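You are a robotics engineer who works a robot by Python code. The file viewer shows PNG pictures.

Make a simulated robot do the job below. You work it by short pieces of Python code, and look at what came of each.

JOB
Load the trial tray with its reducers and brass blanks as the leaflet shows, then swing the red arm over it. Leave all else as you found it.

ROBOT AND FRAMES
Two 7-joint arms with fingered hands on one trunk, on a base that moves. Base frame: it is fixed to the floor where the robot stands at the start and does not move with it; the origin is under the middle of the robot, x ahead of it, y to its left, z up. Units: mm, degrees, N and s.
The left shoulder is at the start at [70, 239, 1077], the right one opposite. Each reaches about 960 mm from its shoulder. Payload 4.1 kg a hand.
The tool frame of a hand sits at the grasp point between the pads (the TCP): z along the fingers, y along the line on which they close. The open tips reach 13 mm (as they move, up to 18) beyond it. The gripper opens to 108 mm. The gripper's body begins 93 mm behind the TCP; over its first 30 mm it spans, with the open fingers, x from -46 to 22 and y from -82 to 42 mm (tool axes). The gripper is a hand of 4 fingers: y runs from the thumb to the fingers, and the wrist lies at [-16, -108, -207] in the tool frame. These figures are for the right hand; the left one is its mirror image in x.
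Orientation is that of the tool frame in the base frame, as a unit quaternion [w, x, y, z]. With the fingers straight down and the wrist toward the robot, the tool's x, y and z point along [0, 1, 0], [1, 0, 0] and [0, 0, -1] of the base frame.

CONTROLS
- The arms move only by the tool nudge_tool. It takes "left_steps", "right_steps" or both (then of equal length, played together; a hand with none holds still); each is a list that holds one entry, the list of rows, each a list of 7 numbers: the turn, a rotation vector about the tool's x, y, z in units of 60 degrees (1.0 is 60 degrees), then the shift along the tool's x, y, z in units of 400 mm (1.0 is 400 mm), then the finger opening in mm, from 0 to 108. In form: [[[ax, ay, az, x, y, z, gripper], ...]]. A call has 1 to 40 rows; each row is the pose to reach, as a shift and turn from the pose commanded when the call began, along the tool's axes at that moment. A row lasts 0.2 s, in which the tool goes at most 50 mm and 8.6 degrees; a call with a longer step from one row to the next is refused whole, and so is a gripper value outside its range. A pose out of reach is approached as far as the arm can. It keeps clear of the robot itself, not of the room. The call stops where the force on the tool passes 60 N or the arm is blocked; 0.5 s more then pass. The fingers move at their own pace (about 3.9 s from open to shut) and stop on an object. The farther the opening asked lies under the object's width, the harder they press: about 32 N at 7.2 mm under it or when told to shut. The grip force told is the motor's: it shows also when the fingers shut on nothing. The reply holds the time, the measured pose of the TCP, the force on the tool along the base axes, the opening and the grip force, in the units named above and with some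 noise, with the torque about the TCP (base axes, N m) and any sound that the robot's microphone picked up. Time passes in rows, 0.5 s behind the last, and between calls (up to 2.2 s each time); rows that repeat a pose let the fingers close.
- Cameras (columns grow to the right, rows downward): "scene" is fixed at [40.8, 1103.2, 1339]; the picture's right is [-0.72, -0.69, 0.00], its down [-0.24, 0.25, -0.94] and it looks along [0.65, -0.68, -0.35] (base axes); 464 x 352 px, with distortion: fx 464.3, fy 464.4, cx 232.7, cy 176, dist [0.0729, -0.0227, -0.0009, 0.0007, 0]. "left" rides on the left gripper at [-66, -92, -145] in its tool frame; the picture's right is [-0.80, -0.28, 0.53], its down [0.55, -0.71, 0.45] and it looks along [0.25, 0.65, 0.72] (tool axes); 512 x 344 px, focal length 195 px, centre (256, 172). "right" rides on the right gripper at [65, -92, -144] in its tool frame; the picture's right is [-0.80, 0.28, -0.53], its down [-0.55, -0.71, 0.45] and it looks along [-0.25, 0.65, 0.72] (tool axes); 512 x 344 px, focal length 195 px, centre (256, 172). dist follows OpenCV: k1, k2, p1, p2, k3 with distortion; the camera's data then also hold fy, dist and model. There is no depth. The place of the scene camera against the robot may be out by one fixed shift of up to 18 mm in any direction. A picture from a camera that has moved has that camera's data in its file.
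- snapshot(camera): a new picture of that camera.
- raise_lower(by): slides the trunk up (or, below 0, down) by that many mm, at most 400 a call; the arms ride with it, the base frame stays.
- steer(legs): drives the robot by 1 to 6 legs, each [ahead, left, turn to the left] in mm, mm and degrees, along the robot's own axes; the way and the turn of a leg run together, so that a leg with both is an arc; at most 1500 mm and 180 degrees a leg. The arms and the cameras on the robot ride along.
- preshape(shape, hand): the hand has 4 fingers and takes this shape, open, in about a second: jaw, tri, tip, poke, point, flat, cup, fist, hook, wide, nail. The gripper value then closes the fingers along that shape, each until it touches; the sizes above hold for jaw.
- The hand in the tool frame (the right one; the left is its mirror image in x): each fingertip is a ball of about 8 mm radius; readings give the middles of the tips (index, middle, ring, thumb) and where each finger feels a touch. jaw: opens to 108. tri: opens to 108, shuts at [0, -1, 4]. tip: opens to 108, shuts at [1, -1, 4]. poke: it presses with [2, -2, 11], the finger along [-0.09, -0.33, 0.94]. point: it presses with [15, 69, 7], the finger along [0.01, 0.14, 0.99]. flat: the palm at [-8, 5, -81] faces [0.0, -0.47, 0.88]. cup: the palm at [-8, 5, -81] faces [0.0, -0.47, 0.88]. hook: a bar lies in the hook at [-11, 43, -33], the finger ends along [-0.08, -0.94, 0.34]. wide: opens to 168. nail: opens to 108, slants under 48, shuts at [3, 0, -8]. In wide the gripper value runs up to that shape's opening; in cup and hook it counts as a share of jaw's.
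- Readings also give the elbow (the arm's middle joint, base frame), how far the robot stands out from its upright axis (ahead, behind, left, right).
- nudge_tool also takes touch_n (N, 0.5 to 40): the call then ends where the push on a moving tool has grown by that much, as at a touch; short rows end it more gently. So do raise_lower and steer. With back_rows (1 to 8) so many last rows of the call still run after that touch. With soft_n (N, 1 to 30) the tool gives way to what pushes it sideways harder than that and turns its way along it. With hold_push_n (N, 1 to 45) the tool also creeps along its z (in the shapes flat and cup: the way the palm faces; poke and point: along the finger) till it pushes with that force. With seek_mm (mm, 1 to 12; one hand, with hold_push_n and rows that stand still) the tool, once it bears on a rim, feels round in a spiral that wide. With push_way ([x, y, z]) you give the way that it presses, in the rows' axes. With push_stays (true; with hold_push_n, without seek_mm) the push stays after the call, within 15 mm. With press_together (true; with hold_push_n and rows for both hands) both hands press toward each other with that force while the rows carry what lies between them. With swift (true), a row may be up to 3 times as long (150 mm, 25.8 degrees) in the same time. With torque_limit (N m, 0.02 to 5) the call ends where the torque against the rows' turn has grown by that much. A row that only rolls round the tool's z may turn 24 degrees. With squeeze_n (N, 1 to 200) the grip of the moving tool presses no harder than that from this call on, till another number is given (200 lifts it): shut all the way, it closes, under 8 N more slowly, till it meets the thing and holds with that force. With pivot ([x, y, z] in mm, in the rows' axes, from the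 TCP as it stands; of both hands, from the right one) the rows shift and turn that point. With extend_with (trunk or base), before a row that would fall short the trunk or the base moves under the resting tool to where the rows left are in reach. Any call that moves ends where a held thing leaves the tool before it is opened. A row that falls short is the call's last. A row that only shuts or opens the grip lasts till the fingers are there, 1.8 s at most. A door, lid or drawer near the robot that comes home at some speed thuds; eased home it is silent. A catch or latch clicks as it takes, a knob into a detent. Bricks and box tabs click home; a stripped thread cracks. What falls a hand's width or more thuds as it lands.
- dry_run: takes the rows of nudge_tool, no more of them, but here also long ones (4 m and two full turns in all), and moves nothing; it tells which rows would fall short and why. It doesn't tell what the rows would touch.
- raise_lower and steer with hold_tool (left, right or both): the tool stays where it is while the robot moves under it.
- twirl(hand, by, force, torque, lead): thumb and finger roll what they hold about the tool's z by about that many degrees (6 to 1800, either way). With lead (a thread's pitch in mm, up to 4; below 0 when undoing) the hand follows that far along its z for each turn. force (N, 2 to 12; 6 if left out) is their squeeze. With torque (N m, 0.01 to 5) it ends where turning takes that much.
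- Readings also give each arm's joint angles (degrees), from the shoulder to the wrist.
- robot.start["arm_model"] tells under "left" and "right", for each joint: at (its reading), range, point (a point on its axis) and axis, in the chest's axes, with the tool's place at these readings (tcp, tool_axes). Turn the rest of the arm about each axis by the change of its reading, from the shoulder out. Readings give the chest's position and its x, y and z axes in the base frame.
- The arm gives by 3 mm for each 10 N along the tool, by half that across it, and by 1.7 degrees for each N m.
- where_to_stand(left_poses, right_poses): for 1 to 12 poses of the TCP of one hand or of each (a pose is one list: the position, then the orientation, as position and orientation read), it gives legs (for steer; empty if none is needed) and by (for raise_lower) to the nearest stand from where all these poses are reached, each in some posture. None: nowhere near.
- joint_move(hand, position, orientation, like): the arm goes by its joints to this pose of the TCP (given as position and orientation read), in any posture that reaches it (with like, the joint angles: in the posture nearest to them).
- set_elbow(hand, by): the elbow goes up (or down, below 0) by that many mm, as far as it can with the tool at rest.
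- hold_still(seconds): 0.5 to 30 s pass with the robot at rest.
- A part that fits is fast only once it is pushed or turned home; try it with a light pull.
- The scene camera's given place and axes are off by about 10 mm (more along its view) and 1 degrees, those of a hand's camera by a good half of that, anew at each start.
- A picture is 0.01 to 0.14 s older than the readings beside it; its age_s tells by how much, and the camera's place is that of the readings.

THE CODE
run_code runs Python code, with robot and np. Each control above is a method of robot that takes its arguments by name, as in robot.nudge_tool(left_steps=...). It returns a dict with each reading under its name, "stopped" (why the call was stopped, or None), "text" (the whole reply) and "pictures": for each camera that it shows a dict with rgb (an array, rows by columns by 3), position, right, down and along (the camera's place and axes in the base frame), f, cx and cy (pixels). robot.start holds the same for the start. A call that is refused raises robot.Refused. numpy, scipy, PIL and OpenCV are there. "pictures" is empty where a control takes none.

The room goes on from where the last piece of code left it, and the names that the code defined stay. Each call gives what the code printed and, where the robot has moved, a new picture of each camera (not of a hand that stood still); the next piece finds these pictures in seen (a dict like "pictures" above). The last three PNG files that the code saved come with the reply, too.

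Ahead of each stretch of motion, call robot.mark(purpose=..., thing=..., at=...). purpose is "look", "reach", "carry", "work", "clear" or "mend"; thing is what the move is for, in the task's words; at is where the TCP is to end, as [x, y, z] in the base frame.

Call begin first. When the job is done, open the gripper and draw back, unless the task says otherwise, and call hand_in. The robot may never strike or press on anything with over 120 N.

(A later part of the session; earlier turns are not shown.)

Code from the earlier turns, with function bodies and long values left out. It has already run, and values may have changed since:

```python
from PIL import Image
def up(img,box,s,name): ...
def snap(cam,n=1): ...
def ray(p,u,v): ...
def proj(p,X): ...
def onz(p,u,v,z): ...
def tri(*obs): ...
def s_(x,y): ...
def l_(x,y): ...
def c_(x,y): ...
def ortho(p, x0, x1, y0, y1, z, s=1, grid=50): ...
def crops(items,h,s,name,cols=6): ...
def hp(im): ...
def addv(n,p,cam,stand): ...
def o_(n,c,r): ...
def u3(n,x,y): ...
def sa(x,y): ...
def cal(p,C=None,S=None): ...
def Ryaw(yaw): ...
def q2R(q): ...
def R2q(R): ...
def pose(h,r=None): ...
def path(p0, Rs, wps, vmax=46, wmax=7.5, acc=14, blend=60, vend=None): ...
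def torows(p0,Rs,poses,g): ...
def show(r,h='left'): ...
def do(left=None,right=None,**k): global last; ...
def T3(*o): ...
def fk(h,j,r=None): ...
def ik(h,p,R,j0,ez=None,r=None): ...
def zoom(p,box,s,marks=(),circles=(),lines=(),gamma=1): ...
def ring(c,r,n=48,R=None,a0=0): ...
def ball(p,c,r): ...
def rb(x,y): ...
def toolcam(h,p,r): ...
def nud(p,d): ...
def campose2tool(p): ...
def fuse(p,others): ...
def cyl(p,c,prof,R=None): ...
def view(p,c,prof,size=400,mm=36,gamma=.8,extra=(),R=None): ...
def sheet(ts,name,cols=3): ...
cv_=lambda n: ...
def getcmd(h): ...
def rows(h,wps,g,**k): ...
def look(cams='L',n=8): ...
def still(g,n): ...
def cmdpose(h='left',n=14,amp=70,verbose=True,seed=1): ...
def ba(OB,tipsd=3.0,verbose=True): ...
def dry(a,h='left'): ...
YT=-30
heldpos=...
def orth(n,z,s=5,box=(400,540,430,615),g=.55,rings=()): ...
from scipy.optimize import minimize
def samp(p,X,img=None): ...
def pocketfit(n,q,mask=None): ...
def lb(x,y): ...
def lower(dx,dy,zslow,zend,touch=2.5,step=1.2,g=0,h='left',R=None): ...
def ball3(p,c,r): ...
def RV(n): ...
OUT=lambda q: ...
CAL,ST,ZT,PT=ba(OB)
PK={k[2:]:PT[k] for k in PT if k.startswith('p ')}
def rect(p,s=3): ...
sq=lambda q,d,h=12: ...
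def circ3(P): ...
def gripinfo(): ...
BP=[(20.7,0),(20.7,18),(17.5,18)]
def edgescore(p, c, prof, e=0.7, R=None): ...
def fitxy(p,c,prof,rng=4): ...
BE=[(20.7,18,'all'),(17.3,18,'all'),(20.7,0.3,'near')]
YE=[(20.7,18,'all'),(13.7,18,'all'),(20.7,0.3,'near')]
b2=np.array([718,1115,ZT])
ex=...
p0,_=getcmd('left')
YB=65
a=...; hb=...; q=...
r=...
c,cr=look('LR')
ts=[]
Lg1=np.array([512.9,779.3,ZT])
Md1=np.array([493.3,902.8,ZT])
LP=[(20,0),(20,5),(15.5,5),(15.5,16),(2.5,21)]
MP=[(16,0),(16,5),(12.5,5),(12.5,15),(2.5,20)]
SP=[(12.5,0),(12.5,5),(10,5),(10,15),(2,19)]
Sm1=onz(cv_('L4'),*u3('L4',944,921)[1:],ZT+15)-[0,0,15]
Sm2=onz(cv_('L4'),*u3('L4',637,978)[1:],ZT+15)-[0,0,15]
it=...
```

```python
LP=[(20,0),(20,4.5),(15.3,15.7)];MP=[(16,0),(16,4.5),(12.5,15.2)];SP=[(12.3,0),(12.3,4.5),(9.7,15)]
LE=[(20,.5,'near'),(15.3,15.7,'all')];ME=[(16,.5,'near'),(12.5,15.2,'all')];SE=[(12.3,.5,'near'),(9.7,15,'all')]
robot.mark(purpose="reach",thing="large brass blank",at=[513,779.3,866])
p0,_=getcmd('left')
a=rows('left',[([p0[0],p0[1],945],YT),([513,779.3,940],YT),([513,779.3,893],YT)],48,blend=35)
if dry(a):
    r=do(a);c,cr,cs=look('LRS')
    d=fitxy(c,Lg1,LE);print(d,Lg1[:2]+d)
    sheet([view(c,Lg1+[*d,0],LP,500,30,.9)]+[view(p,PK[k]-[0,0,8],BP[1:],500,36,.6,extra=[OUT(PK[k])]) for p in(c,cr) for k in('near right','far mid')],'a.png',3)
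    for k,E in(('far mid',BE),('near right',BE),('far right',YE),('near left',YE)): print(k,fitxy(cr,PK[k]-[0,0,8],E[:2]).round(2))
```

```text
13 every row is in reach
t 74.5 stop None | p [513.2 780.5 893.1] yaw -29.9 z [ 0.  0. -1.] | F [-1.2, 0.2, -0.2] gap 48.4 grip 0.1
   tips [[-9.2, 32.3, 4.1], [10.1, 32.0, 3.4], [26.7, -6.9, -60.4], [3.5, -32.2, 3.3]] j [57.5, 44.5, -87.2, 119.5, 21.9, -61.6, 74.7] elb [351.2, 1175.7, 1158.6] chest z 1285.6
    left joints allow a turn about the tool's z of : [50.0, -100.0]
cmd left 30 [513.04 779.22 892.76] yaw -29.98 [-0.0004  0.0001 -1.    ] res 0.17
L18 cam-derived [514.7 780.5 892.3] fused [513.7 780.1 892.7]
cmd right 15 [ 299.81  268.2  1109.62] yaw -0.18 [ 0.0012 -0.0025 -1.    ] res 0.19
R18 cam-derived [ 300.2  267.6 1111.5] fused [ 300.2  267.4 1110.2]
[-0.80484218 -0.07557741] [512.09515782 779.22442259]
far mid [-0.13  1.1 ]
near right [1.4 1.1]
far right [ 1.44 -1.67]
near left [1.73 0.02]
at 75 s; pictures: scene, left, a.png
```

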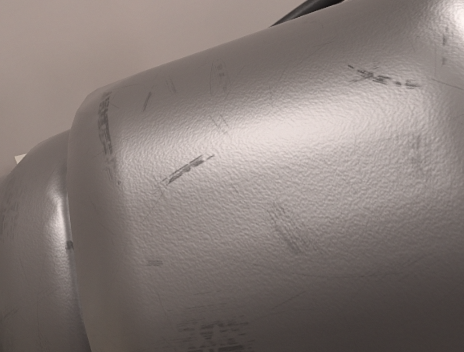

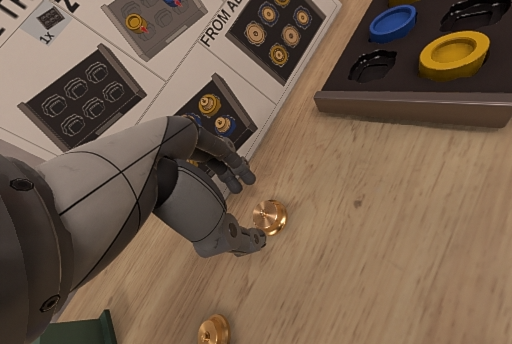

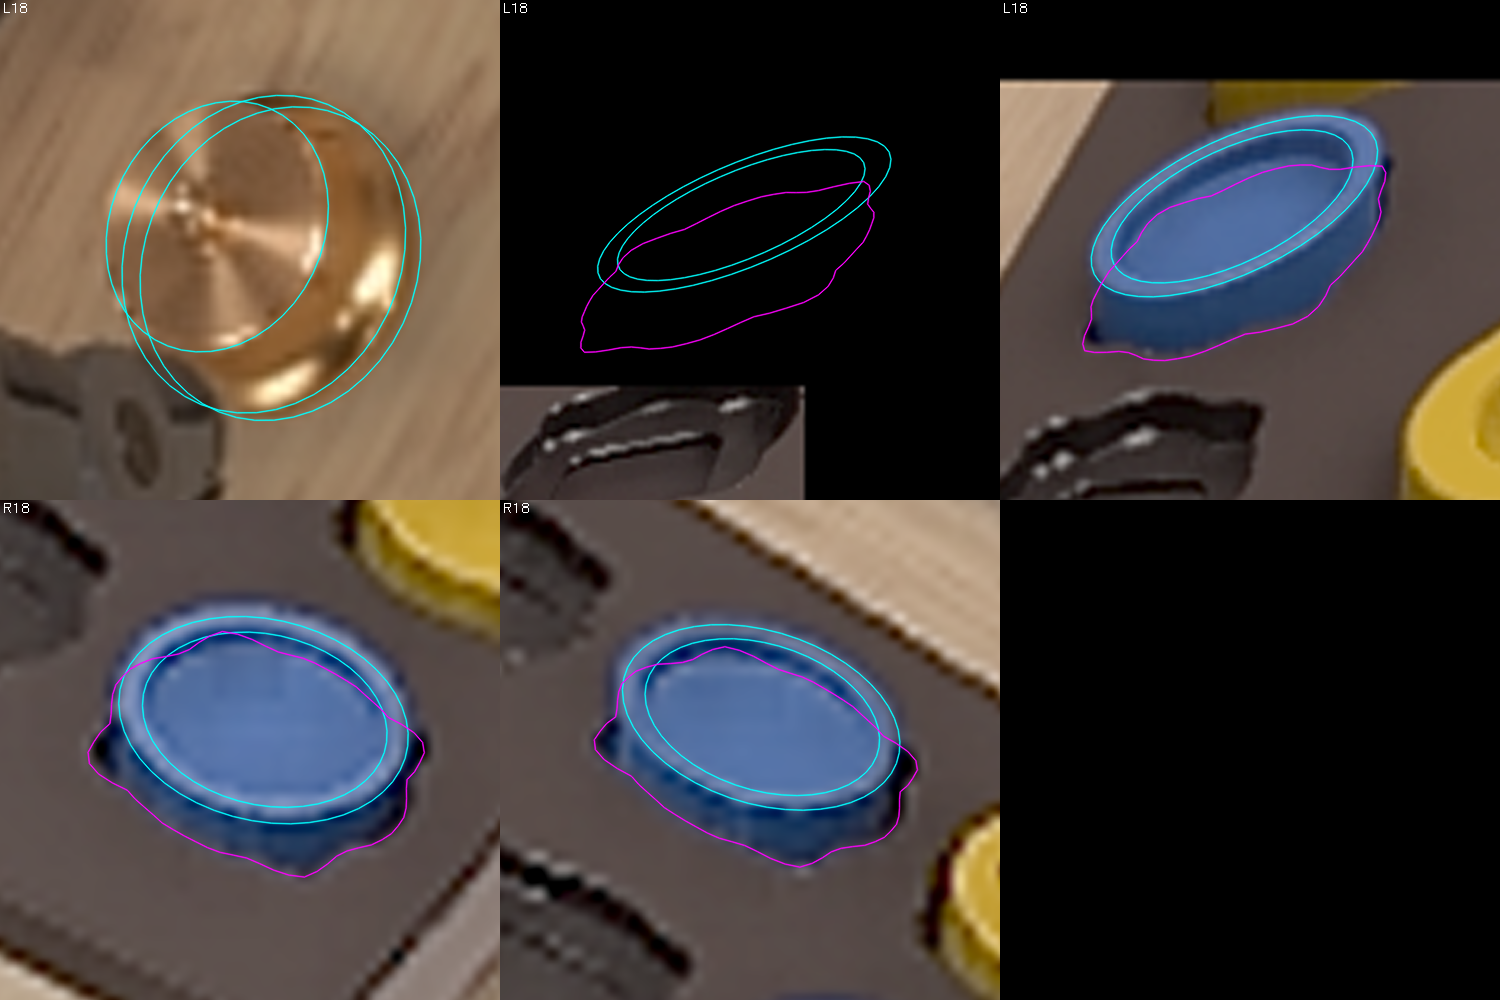

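```python
r=do(rows('left',[([512,778.8,866],YT)],48,acc=8))
r=do(still(0,1),squeeze_n=8)
gripinfo();zg=getcmd('left')[0][2]-ZT
c,=look('L');d=fitxy(c,Lg1,LE);print(Lg1[:2]+d,zg)
sheet([view(c,Lg1+[*d,0],LP,600,30,.9),view(c,Lg1+[*d,0],[],600,30,.9)],'a.png',2)
```

```text
t 75.6 stop None | p [512.4 778.9 866.8] yaw -30.0 z [ 0.  0. -1.] | F [0.5, -0.7, -0.6] gap 48.4 grip 0.2
   tips [[-9.2, 32.3, 4.1], [10.1, 32.0, 3.4], [26.7, -6.9, -60.4], [3.5, -32.2, 3.3]] j [54.9, 42.9, -87.7, 116.7, 19.0, -60.2, 74.6] elb [343.7, 1171.0, 1137.4] chest z 1285.6
    left joints allow a turn about the tool's z of : [250.0, -70.0]
t 77.7 stop None | p [512.6 779.2 867.1] yaw -30.0 z [-0.003  0.001 -1.   ] | F [0.1, 0.1, -0.4] gap 26.1 grip 6.0
   tips [[-9.1, 18.2, 4.7], [9.7, 19.5, 3.6], [27.1, -7.2, -65.2], [1.1, -23.2, 2.4]] j [54.9, 42.9, -87.7, 116.7, 18.9, -60.2, 74.6] elb [343.7, 1171.0, 1137.4] chest z 1285.5
    left_mean force : [-0.14, 0.11, -0.02]
    left_touch : [[-5.5, 12.7, 4.1], [5.2, 18.9, 12.1], None, [0.2, -17.1, 3.3]]
    right_mean force : [0.14, 0.13, 0.15]
    left joints allow a turn about the tool's z of : [250.0, -70.0]
tip circle (array([ 1.7, -1.1]), np.float64(22.1))
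touch circle (array([9., 0.]), np.float64(19.3))
cmd left 30 [512.18 778.72 865.86] yaw -30.02 [-0.     -0.0003 -1.    ] res 0.17
L19 cam-derived [512.7 779.5 867.1] fused [512.5 779.2 866.7]
[513.01343385 778.93262625] 15.368558907400484
at 78 s; pictures: scene, left, a.png
```

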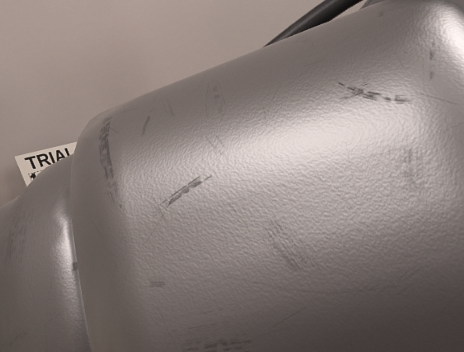

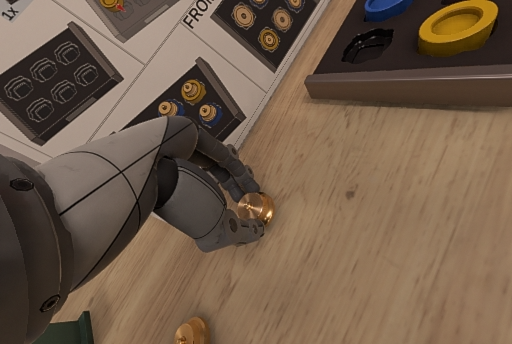

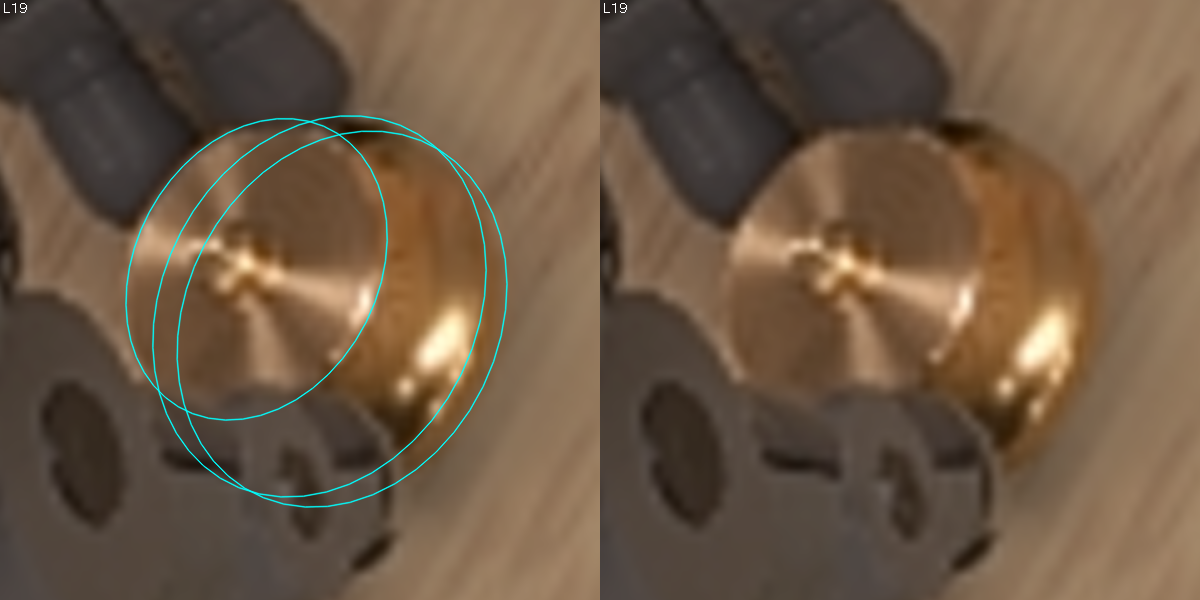

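```python
def hovercheck(tgt,E,P,refs=()):
    global c,cr,hb
    gripinfo();c,cr=look('LR');hb=heldpos(c,zg,(0,0));print('held',hb.round(1),'target',np.round(tgt,1));ts=[];ds=[]
    for p in(c,cr):
        d=fitxy(p,[*tgt[:2],hb[2]],E);ds.append(d);sl=(np.array([*tgt[:2],hb[2]+12])-p['position']);sl=sl[:2]/-sl[2]
        print(p['name'],'part',d.round(2),'slope',sl.round(2),'refs',[(k,fitxy(p,RED[k],RE[k][:2]).round(2) if k in RED else pocketfit(p['name'],PK[k])[0].round(2)) for k in refs])
        ts.append(view(p,[*(tgt[:2]+d),hb[2]],P,600,40,.7,extra=[OUT(PK[k]) if k not in RED else ring(RED[k]+[0,0,18],20.7) for k in PK]))
    ts+=[view(p,[*tgt[:2],hb[2]],[],600,40,.7) for p in(c,cr)]
    sheet(ts,'a.png',2);return ds
RE={'far mid':BE,'near right':BE,'far right':YE,'near left':YE}
def fit3(ps,c0,E):
    ps=[{k:v for k,v in p.items() if k!='_f'} for p in ps];sc=lambda d:-sum(edgescore(p,c0+d,E) for p in ps)
    d=min([np.array([a,b,z]) for a in(-1.5,0,1.5) for b in(-1.5,0,1.5) for z in(-1.5,0,1.5)],key=sc)
    return minimize(sc,d,method='Nelder-Mead',options={'initial_simplex':d+np.r_[[[0,0,0]],np.eye(3)*.5],'xatol':.02}).x
RED={}
for k,ns in{'far mid':['L14','R14','L18','R18','L19'],'near right':['L17','R17','R18'],'far right':['L8','L9','L10','L11','L13','L14','R14','R18'],'near left':['L11','L13','L14','R14','L18','L19','R18']}.items():
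    d=fit3([cv_(n) for n in ns],PK[k]-[0,0,8],RE[k][:2]);RED[k]=PK[k]-[0,0,8]+d;print(k,d.round(2),RED[k].round(1))
q=PK['far left'];robot.mark(purpose="carry",thing="large brass blank",at=[float(q[0]),float(q[1]),886])
zg=16.0;tg=q[:2]+[-.3,.3]
a=rows('left',[([512.2,778.8,928],YT),([*tg,928],YT),([*tg,895],YT)],0,blend=30,acc=12)
if dry(a):
    r=do(a);hovercheck(q,LE,LP,('near mid','far right'))
```

```text
far mid [-0.75  0.94  0.33] [498.8 526.9 864.8]
near right [0.65 0.95 0.38] [439.8 466.5 864.5]
far right [ 0.61 -1.21  0.53] [504.  468.9 865.4]
near left [ 0.62 -0.21  0.57] [432.3 576.7 864.6]
10 every row is in reach
t 80.2 stop None | p [493.5 583.4 894.8] yaw -30.0 z [-0.002  0.003 -1.   ] | F [1.3, 0.2, -2.0] gap 23.7 grip 7.5
   tips [[-9.1, 18.2, 4.7], [9.6, 18.0, 3.5], [27.1, -3.7, -70.6], [1.8, -22.4, 3.0]] j [64.9, 16.6, -88.2, 103.5, 25.1, -72.0, 81.6] elb [398.6, 993.3, 1131.5] chest z 1285.1
    left_touch : [[-7.5, 13.2, 3.5], [5.3, 13.2, 4.7], None, [-0.1, -16.2, 2.5]]
    left joints allow a turn about the tool's z of : [60.0, -110.0]
tip circle (array([ 0. , -1.1]), np.float64(21.4))
touch circle (array([-1.1, -0.8]), np.float64(15.4))
cmd left 30 [495.   581.56 895.38] yaw -30.01 [-0.0008 -0.0005 -1.    ] res 0.19
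L20 cam-derived [494.1 583.2 895.1] fused [494.2 582.7 895.1]
cmd right 15 [ 299.81  268.2  1109.62] yaw -0.18 [ 0.0012 -0.0025 -1.    ] res 0.19
R20 cam-derived [ 300.2  266.9 1111.1] fused [ 299.8  267.6 1110.1]
held [494.2 582.8 879.1] target [495.7 581.5 872.2]
L20 part [-1.05  1.48] slope [0.79 0.07] refs [('near mid', array([-1.08, -0.3 ])), ('far right', array([-0.69, -0.47]))]
R20 part [-0.47  2.18] slope [0.79 0.69] refs [('near mid', array([-0.33,  0.37])), ('far right', array([-0.16, -0.02]))]
at 80 s; pictures: scene, left, a.png
```

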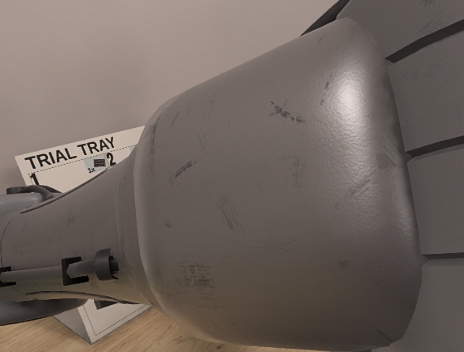

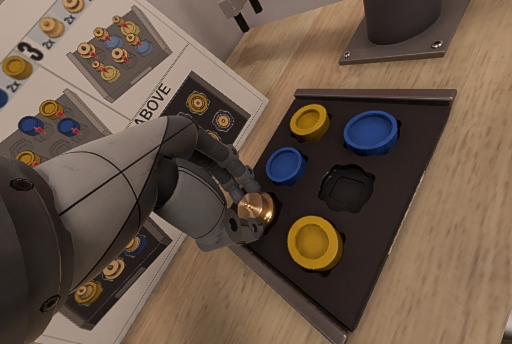

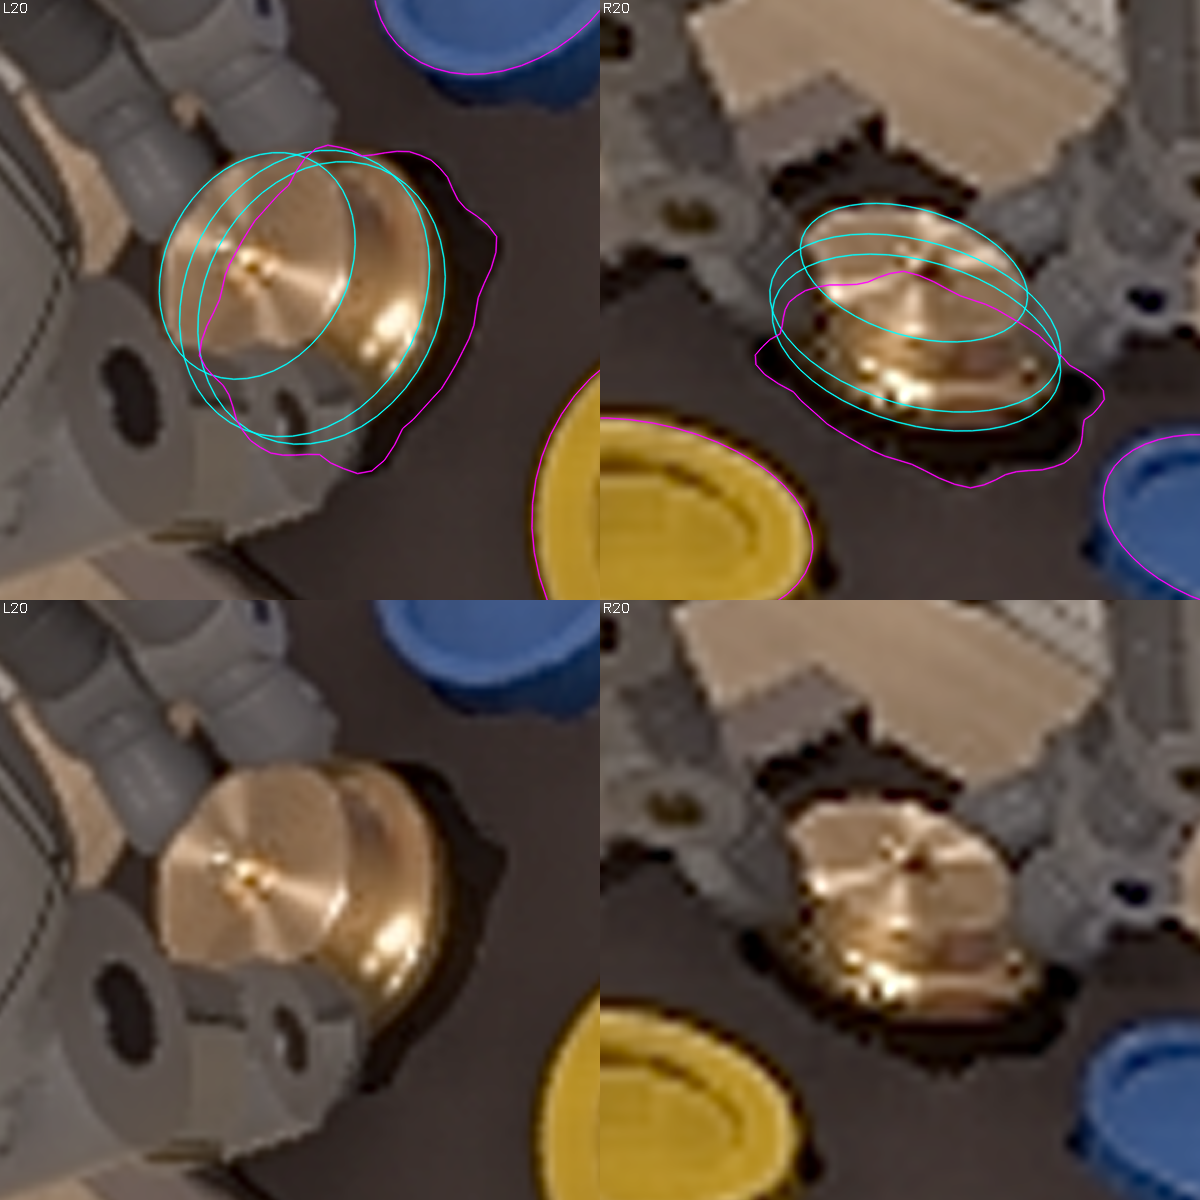

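```python
r=lower(.3,-1.6,890,885.8)
if r['stopped'] is None:
    robot.mark(purpose="clear",thing="large brass blank",at=[495,580,935])
    r=do(still(42,1))
c,cr=look('LR')
d=fit3([c,cr],q-[0,0,7.5],LE[1:]);print(d)
sheet([view(p,q-[0,0,7.5],P,600,36,.7,extra=[OUT(q)] if P else []) for P in(LP,[]) for p in(c,cr)],'a.png',2)
```

```text
t 81.7 stop None | p [496.1 580.5 885.7] yaw -30.0 z [-0.004  0.002 -1.   ] | F [-0.2, 0.1, -1.2] gap 23.0 grip 8.4
   tips [[-9.1, 18.2, 4.7], [9.6, 18.0, 3.5], [27.1, -3.7, -70.6], [1.8, -22.4, 3.0]] j [64.3, 16.0, -88.6, 102.1, 24.4, -71.2, 81.4] elb [399.6, 989.5, 1125.9] chest z 1285.1
    left_touch : [[-7.6, 13.2, 4.0], [5.7, 13.7, 5.1], None, [-0.2, -16.3, 2.5]]
    left joints allow a turn about the tool's z of : [60.0, -110.0]
t 83.2 stop None | p [496.1 580.7 885.6] yaw -30.0 z [-0.004  0.002 -1.   ] | F [-0.1, -0.7, -0.4] gap 41.2 grip 0.1
   tips [[-10.6, 28.7, 4.9], [9.0, 28.9, 4.1], [26.5, -7.4, -60.5], [1.7, -28.6, 2.6]] j [64.3, 16.0, -88.6, 102.1, 24.4, -71.2, 81.4] elb [395.5, 990.0, 1128.0] chest z 1285.1
    left_mean force : [0.01, -0.06, -0.55]
    right_mean force : [-0.19, 0.13, -0.03]
    left joints allow a turn about the tool's z of : [60.0, -110.0]
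cmd left 30 [495.86 580.55 886.26] yaw -30.03 [-0.0009 -0.0005 -1.    ] res 0.17
L21 cam-derived [495.9 581.  885.8] fused [496.  580.8 885.9]
cmd right 15 [ 299.81  268.2  1109.62] yaw -0.18 [ 0.0012 -0.0025 -1.    ] res 0.19
R21 cam-derived [ 300.3  267.3 1111.2] fused [ 299.8  267.9 1110.2]
[-0.90405812  0.33676131  0.49643409]
at 83 s; pictures: scene, left, a.png
```

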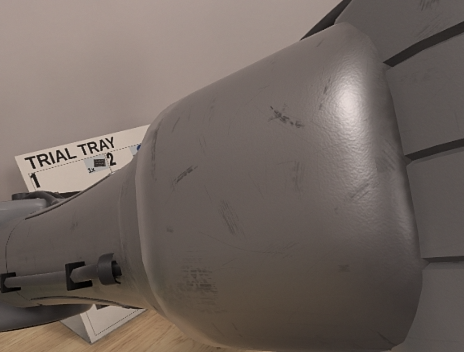

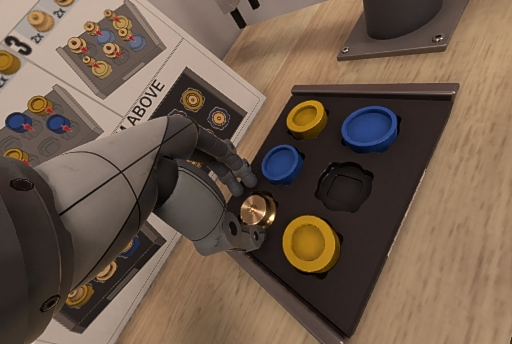

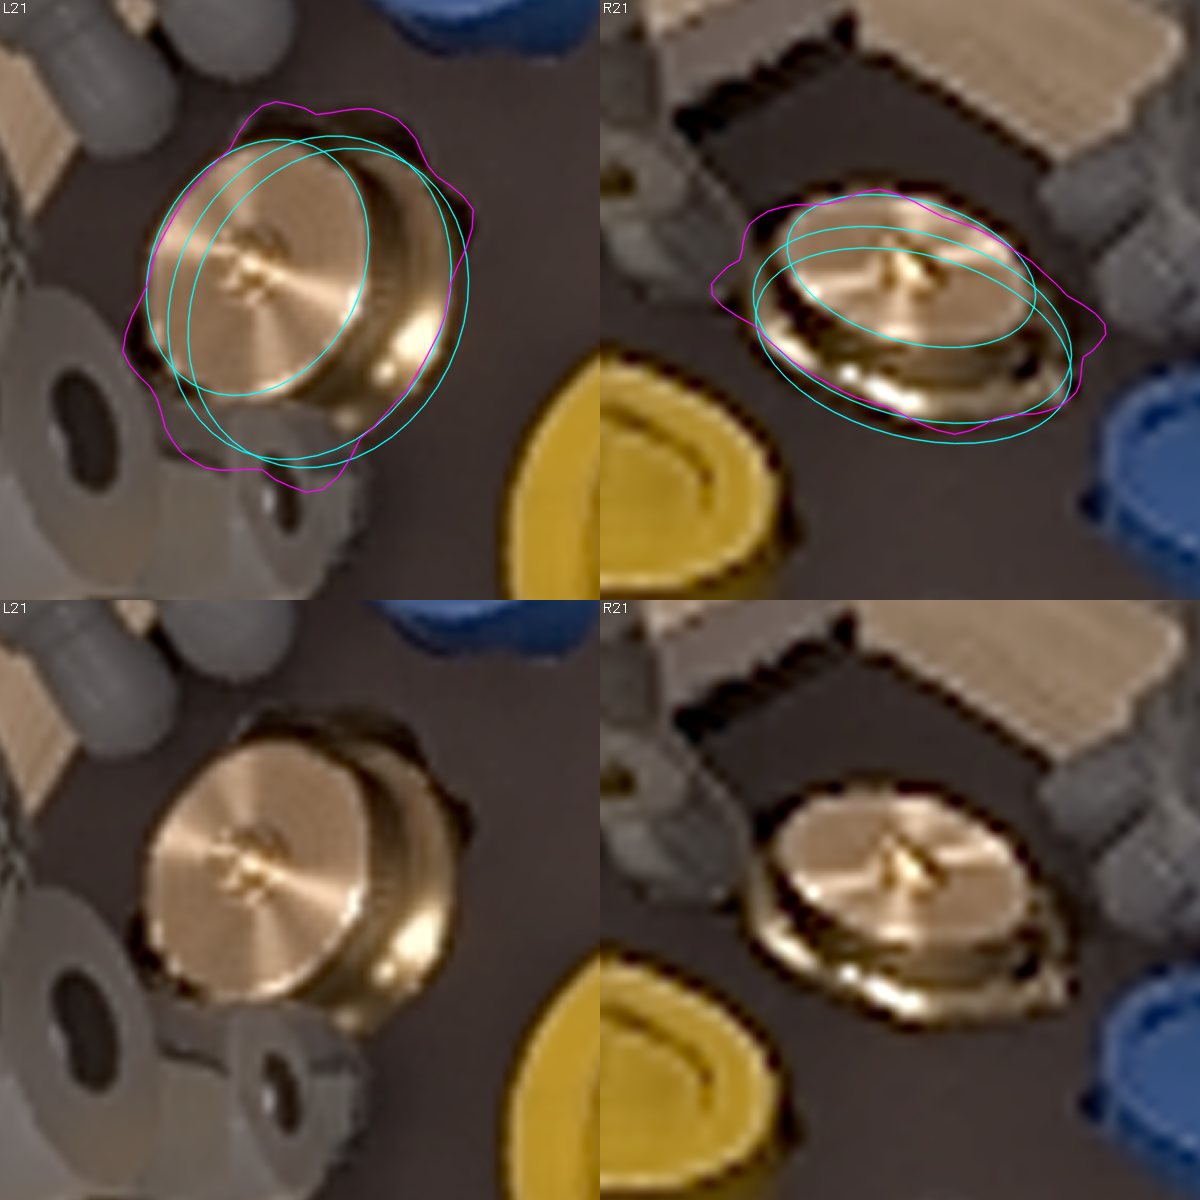

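```python
d=fit3([cv_(n) for n in('L12','L18','R2','L19')],Md1,ME[1:]);print(d);m=Md1+[d[0],d[1],0]
ZG=866.5
robot.mark(purpose="reach",thing="medium brass blank",at=[float(m[0]),float(m[1]),ZG])
p0,_=getcmd('left')
a=rows('left',[([p0[0],p0[1],935],YT),([*m[:2],935],YT),([*m[:2],ZG],YT)],42,blend=30,acc=11)
if dry(a):
    r=do(a);c,=look('L');d=fitxy(c,m,ME);off=m[:2]+d-c['tool'][0][:2];print('offset',off)
    if r['stopped'] is None and np.linalg.norm(off)<3.5:
        r=do(still(0,1),squeeze_n=8)
        if gripinfo():
            zg=c['tool'][0][2]-ZT
            q=RED['far mid'];robot.mark(purpose="carry",thing="medium brass blank",at=[float(q[0]),float(q[1]),896])
            tg=q[:2]+[.3,-.5];p0,_=getcmd('left')
            a=rows('left',[([*p0[:2],935],YT),([*tg,935],YT),([*tg,905],YT)],0,blend=30,acc=12)
            if dry(a):
                r=do(a);hovercheck(q,ME,MP,('near right','far right'))
```

```text
[-0.91412993  0.19600083  1.14753466]
14 every row is in reach
t 86.4 stop None | p [490.6 904.1 867.4] yaw -30.0 z [ 0.  0. -1.] | F [-1.0, -0.4, -0.4] gap 41.0 grip 0.2
   tips [[-10.6, 28.7, 4.9], [9.0, 28.9, 4.1], [27.5, -6.4, -60.9], [1.7, -28.6, 2.6]] j [48.2, 60.9, -86.4, 123.8, 16.3, -49.6, 70.2] elb [274.1, 1269.8, 1179.2] chest z 1284.8
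    left joints allow a turn about the tool's z of : [60.0, -110.0]
cmd left 30 [492.   902.92 866.29] yaw -30.00 [ 0.0013 -0.0004 -1.    ] res 0.19
L22 cam-derived [490.8 903.7 867.9] fused [491.1 903.6 867.2]
offset [ 1.09024012 -0.07096266]
t 88.8 stop None | p [490.9 904.2 867.5] yaw -30.0 z [ 0.  0. -1.] | F [1.0, -0.5, 1.0] gap 16.2 grip 5.4
   tips [[-10.4, 13.8, 4.8], [9.2, 15.2, 4.4], [26.5, -6.0, -70.4], [1.2, -20.3, 3.4]] j [48.2, 60.9, -86.3, 123.7, 16.3, -49.6, 70.2] elb [274.1, 1269.8, 1179.2] chest z 1284.8
    left_mean force : [-0.07, 0.01, 0.24]
    left_touch : [[-6.9, 9.9, 4.8], [4.8, 11.3, 9.6], None, [1.5, -12.8, 2.7]]
    right_mean force : [-0.08, 0.01, 0.1]
    left joints allow a turn about the tool's z of : [60.0, -110.0]
tip circle (array([ 0.5, -1.5]), np.float64(18.8))
touch circle (array([ 0.3, -0.4]), np.float64(12.5))
cmd left 30 [492.44 902.71 866.66] yaw -30.02 [ 0.0011 -0.0005 -1.    ] res 0.21
14 every row is in reach
t 92.1 stop None | p [498.2 524.7 905.7] yaw -30.0 z [-0.001  0.002 -1.   ] | F [-0.6, -0.2, -0.9] gap 15.6 grip 8.1
   tips [[-10.4, 13.8, 4.8], [9.7, 14.5, 3.8], [26.5, -4.5, -71.6], [1.2, -19.0, 2.8]] j [67.8, 8.8, -87.0, 95.1, 28.0, -71.9, 80.8] elb [401.1, 934.2, 1139.4] chest z 1286.6
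    left_touch : [[-7.0, 10.1, 5.5], [7.5, 10.5, 4.7], None, [0.6, -13.3, 2.9]]
    left joints allow a turn about the tool's z of : [60.0, -70.0]
tip circle (array([ 0.2, -0.9]), np.float64(18.1))
touch circle (array([ 0.5, -0.4]), np.float64(12.9))
cmd left 30 [499.11 526.65 904.34] yaw -30.03 [ 0.0006  0.0005 -1.    ] res 0.22
L23 cam-derived [500.5 524.7 905.2] fused [499.3 525.4 905.1]
cmd right 15 [ 299.81  268.2  1109.62] yaw -0.18 [ 0.0012 -0.0025 -1.    ] res 0.19
R23 cam-derived [ 300.1  267.1 1111.2] fused [ 300.   267.3 1110.2]
held [499.3 525.4 888.4] target [498.8 526.9 864.8]
L23 part [ 0.8 -0.8] slope [0.78 0.08] refs [('near right', array([-0.63, -0.73])), ('far right', array([-0.31, -1.14]))]
R23 part [ 2.71 -0.35] slope [0.82 0.55] refs [('near right', array([0.33, 0.29])), ('far right', array([ 0.25, -0.75]))]
at 92 s; pictures: scene, left, a.png
```

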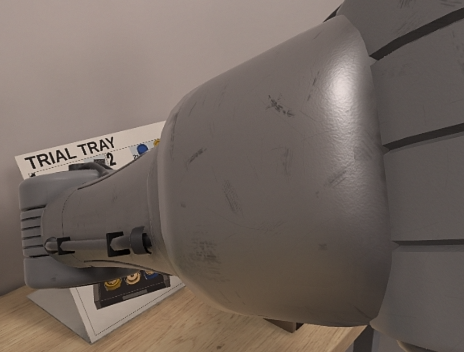

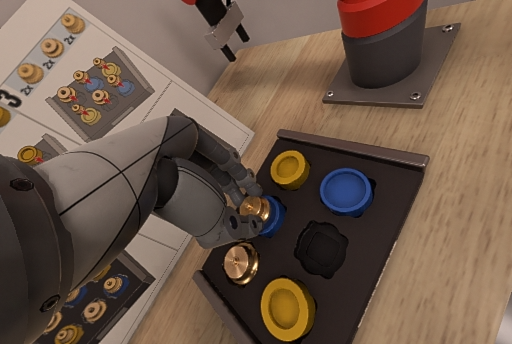

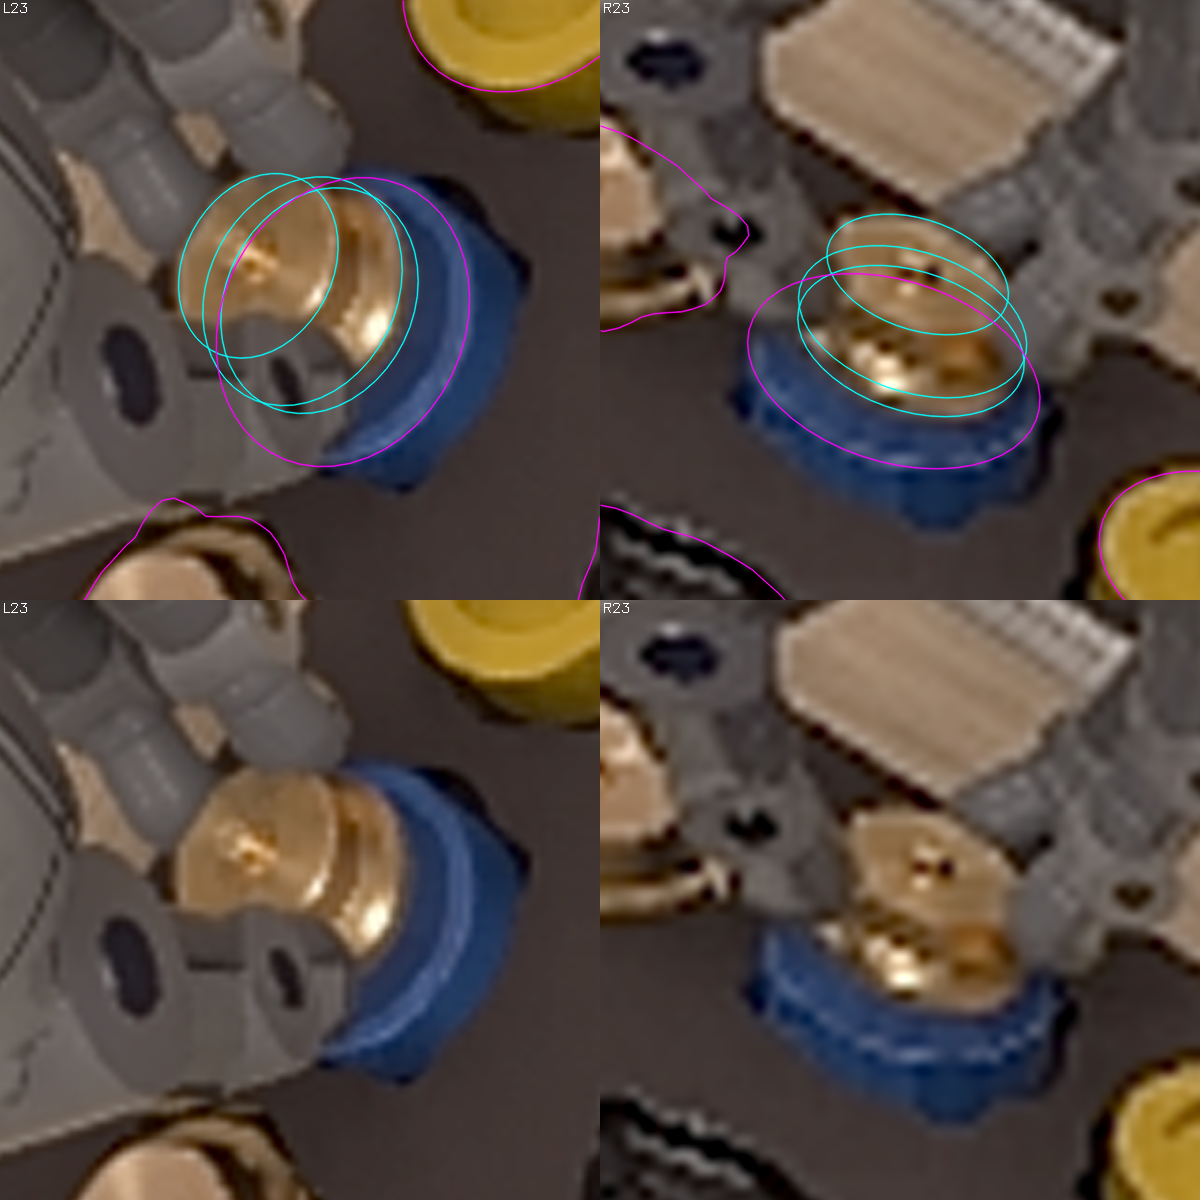

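```python
def settle(q,E,P,depth):
    global c,cr
    c,cr=look('LR');b=q+[0,0,18-depth]
    d=fit3([c,cr],b,E[1:]);print('seat offset',d.round(2))
    sheet([view(p,b,PP,600,30,.7,extra=[ring(q+[0,0,18],20.7)] if PP else []) for PP in(P,[]) for p in(c,cr)],'a.png',2)
r=lower(-.9,.2,900.2,895.4)
if getcmd('left')[0][2]<897.3:
    robot.mark(purpose="clear",thing="medium brass blank",at=[498,527,945])
    r=do(still(36,1))
settle(q,ME,MP,4.5)
Lg2=onz(cv_('L2'),361.3,272.2,ZT+15.7)-[0,0,15.7];Md2=onz(cv_('L2'),323.7,286.5,ZT+15.2)-[0,0,15.2];print(Lg2,Md2)
print(fitxy(cv_('L2'),Lg2,LE),fitxy(cv_('L15'),Lg2,LE))
Image.fromarray(zoom(cv_('L2'),(220,200,430,330),7,gamma=.7)).save('b.png')
```

```text
t 93.8 stop None | p [498.8 526.2 894.8] yaw -30.0 z [ 0.  0. -1.] | F [0.4, -0.4, -1.8] gap 14.4 grip 7.8
   tips [[-10.4, 13.8, 4.8], [9.7, 14.5, 3.8], [26.5, -4.5, -71.6], [1.2, -19.0, 2.8]] j [67.0, 8.4, -87.5, 94.3, 27.1, -71.2, 80.9] elb [396.9, 937.3, 1134.9] chest z 1286.6
    left_touch : [[-7.0, 9.2, 4.7], [6.9, 9.7, 4.5], None, [0.5, -13.4, 3.9]]
    left joints allow a turn about the tool's z of : [60.0, -70.0]
cmd left 30 [498.13 526.83 895.56] yaw -29.99 [-0.0008  0.0006 -1.    ] res 0.21
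t 95.3 stop None | p [498.8 526.3 895. ] yaw -30.0 z [ 0.  0. -1.] | F [-0.2, 0.4, 0.0] gap 33.9 grip 0.0
   tips [[-9.1, 25.4, 4.1], [10.6, 26.2, 3.6], [26.9, -6.2, -60.9], [2.2, -27.3, 4.6]] j [67.0, 8.5, -87.5, 94.3, 27.1, -71.3, 80.9] elb [396.9, 937.3, 1134.9] chest z 1286.5
    left_mean force : [-0.2, 0.12, -0.66]
    right_mean force : [0.24, 0.12, -0.01]
    left joints allow a turn about the tool's z of : [60.0, -70.0]
cmd left 30 [498.11 526.4  895.46] yaw -29.92 [-0.0009  0.0008 -1.    ] res 0.17
L24 cam-derived [499.7 526.3 896.1] fused [498.9 526.3 895.5]
cmd right 15 [ 299.81  268.2  1109.62] yaw -0.18 [ 0.0012 -0.0025 -1.    ] res 0.19
R24 cam-derived [ 300.3  267.2 1111.3] fused [ 300.1  267.4 1110.3]
seat offset [ 0.67  0.24 -0.18]
[ 350.75415243 1230.73536464  850.49615715] [ 355.69244015 1326.64093752  850.49615715]
[0.53631193 0.52981425] [ 3.91297161 -7.9017523 ]
at 95 s; pictures: scene, left, a.png, b.png
```

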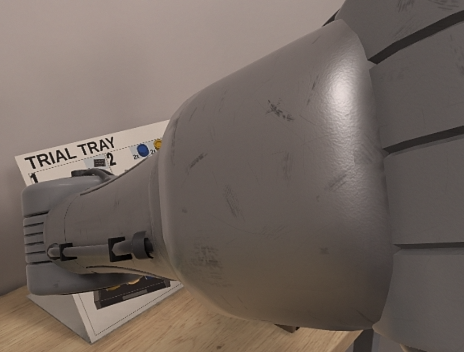

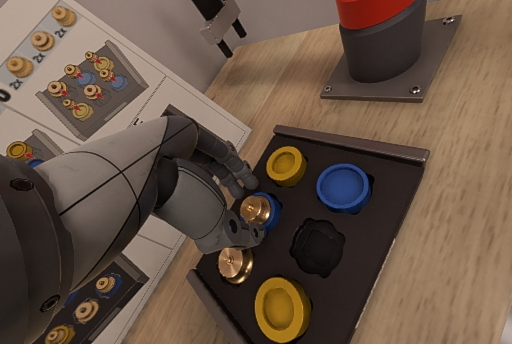

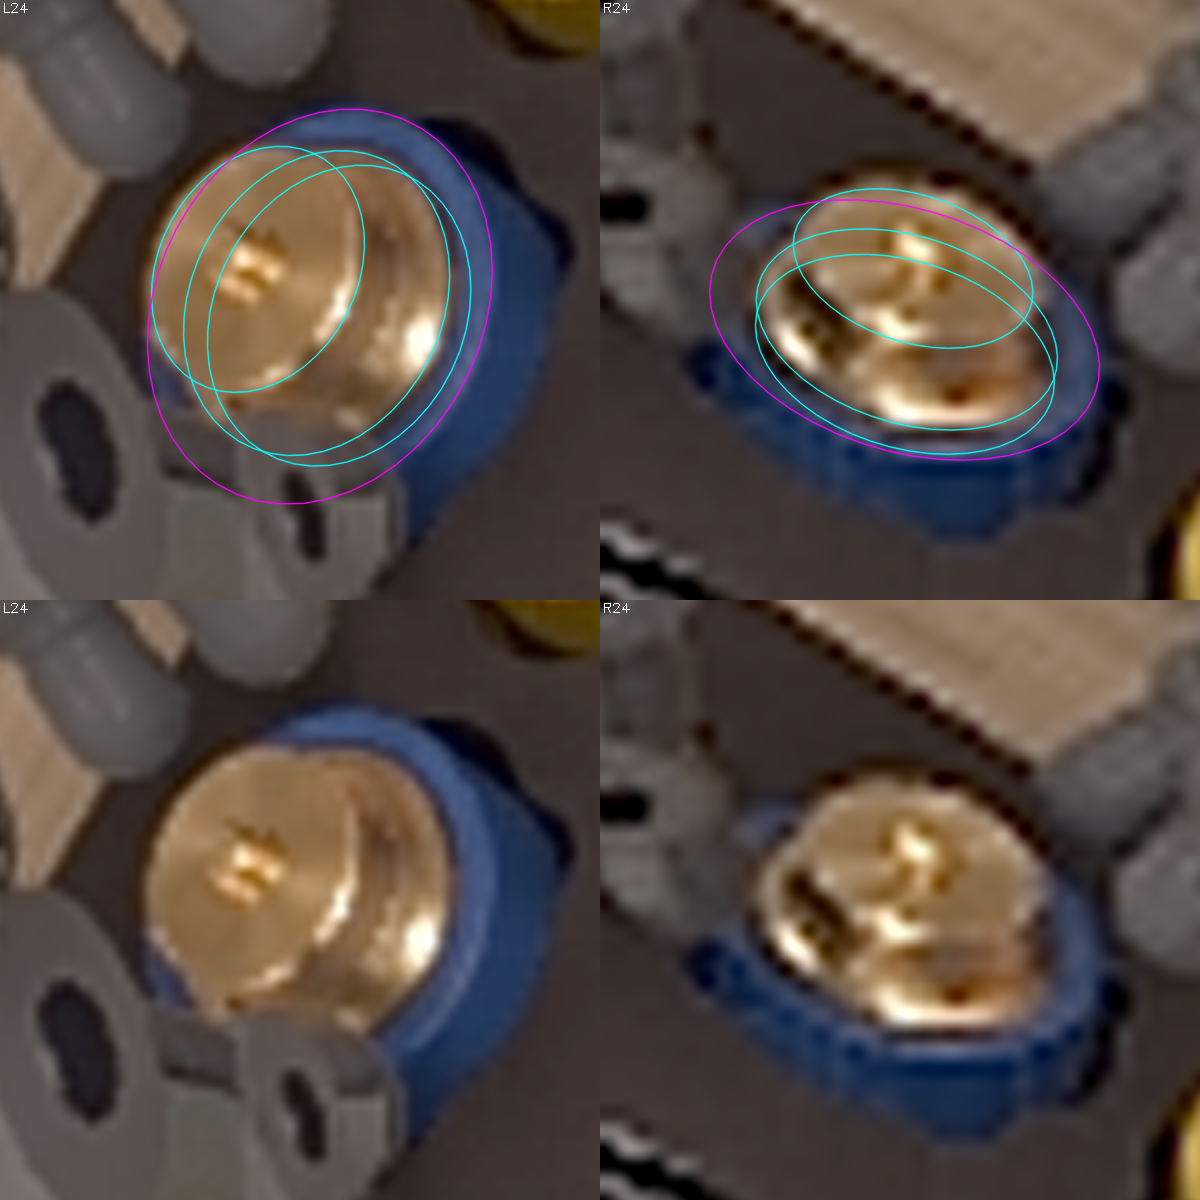

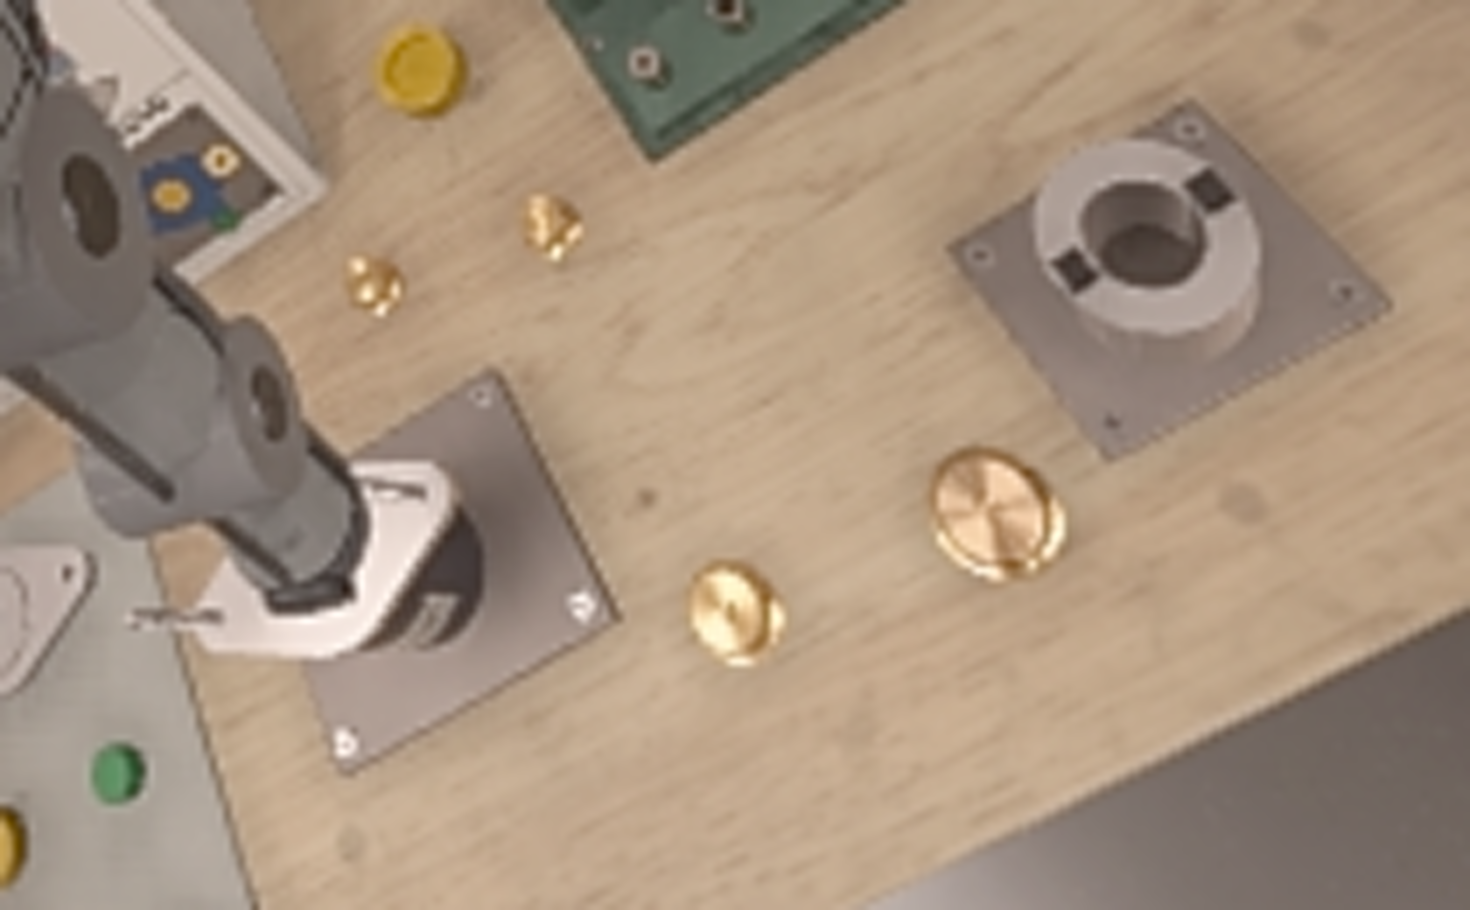

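```python
c2=cv_('L2');zz=lambda x,y:(220+(x+.5)/7-.5,200+(y+.5)/7-.5)
def height(cen,uvs):
    zs=np.arange(850,1100,1.);e=[np.linalg.norm(np.mean([onz(c2,*zz(*u),z) for u in uvs],0)[:2]-cen[:2]) for z in zs];i=np.argmin(e);return zs[i],round(e[i],1),[onz(c2,*zz(*u),zs[i]).round() for u in uvs]
f1=np.mean([onz(c2,*zz(*u),ZT+7) for u in((1187,128),(1112,420),(978,255),(1345,291))],0);print(f1,height(f1,[(1145,235)]),onz(c2,*zz(1035,220),900))
f2=np.mean([onz(c2,*zz(*u),ZT+7) for u in((483,396),(345,743))],0);print(f2,height(f2,[(418,490),(215,617)]),height(f2,[(362,482),(135,617)]))
print([onz(c2,*zz(*u),925).round() for u in((455,500),(430,465),(330,657),(200,640))])
sheet([view(cv_('L15'),Lg2,LP,500,60,.8)],'a.png',1)
p0,_=getcmd('left')
for y in(0,-15):
    a=rows('left',[([p0[0],p0[1],955],YT),([490,960,975],YT*.7),([351.3,1231.2,975],y),([351.3,1231.2,895],y)],48,blend=45)
    dry(a)
```

```text
[ 394.22889648 1144.45664999  857.49615715] (np.float64(916.0), np.float64(0.8), [array([ 394., 1144.,  916.])]) [ 415.02406711 1166.96895566  900.        ]
[ 413.28082617 1438.23410563  857.49615715] (np.float64(941.0), np.float64(0.9), [array([ 417., 1391.,  941.]), array([ 410., 1484.,  941.])]) (np.float64(987.0), np.float64(0.4), [array([ 416., 1390.,  987.]), array([ 411., 1486.,  987.])])
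[array([ 413., 1386.,  925.]), array([ 427., 1390.,  925.]), array([ 386., 1452.,  925.]), array([ 409., 1502.,  925.])]
22 every row is in reach
22 every row is in reach
at 95 s; pictures: scene, a.png
```

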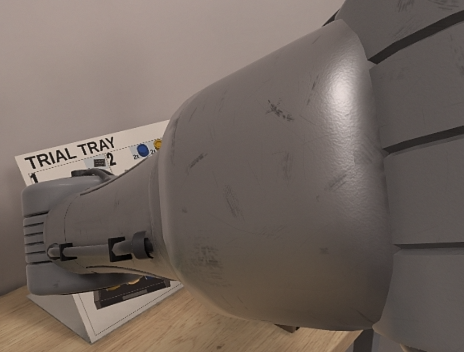

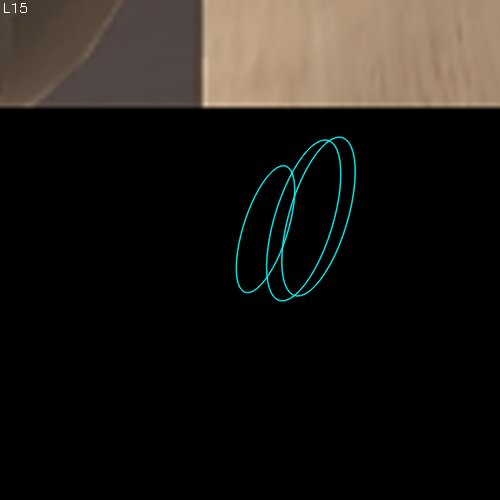

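```python
m=np.array([351.3,1231.2,ZT]);Y=-10
robot.mark(purpose="reach",thing="second large brass blank",at=[float(m[0]),float(m[1]),ZG])
a=rows('left',[([p0[0],p0[1],955],YT),([490,960,975],YT*.8),([*m[:2],975],Y),([*m[:2],895],Y)],48,blend=40)
for x in a[:3]: x[6]=36.
if dry(a):
    r=do(a);c,cr=look('LR');d=fitxy(c,m,LE,5);m=m+[*d,0];off=m[:2]-c['tool'][0][:2];print('offset',off,m)
    sheet([view(c,m,LP,600,30,.9),view(cr,PK['far mid'],[],600,80,.7)],'a.png',2);up(c['rgb'],(0,0,512,344),2,'b.png')
```

```text
22 every row is in reach
t 100.1 stop None | p [ 352.  1232.4  893.6] yaw -10.3 z [ 0.004 -0.005 -1.   ] | F [0.2, -0.7, 0.0] gap 43.8 grip 0.0
   tips [[-9.2, 32.0, 4.7], [9.8, 32.2, 3.6], [27.0, -8.2, -59.2], [3.0, -31.8, 4.7]] j [29.9, 105.5, -89.2, 114.5, -52.7, -10.1, 142.3] elb [65.0, 1358.0, 1367.9] chest z 1286.0
    left joints allow a turn about the tool's z of : [0.0, -110.0]
cmd left 30 [ 351.75 1231.53  895.36] yaw -10.01 [-0.0005  0.0002 -1.    ] res 0.19
L25 cam-derived [ 352.5 1233.6  893. ] fused [ 352.1 1232.5  894. ]
cmd right 15 [ 299.81  268.2  1109.62] yaw -0.18 [ 0.0012 -0.0025 -1.    ] res 0.19
R25 cam-derived [ 299.9  268.2 1109.7] fused [ 299.8  267.8 1110. ]
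offset [-1.72766082 -0.79459214] [ 350.36012359 1231.7309337   850.49615715]
at 100 s; pictures: scene, left, a.png, b.png
```

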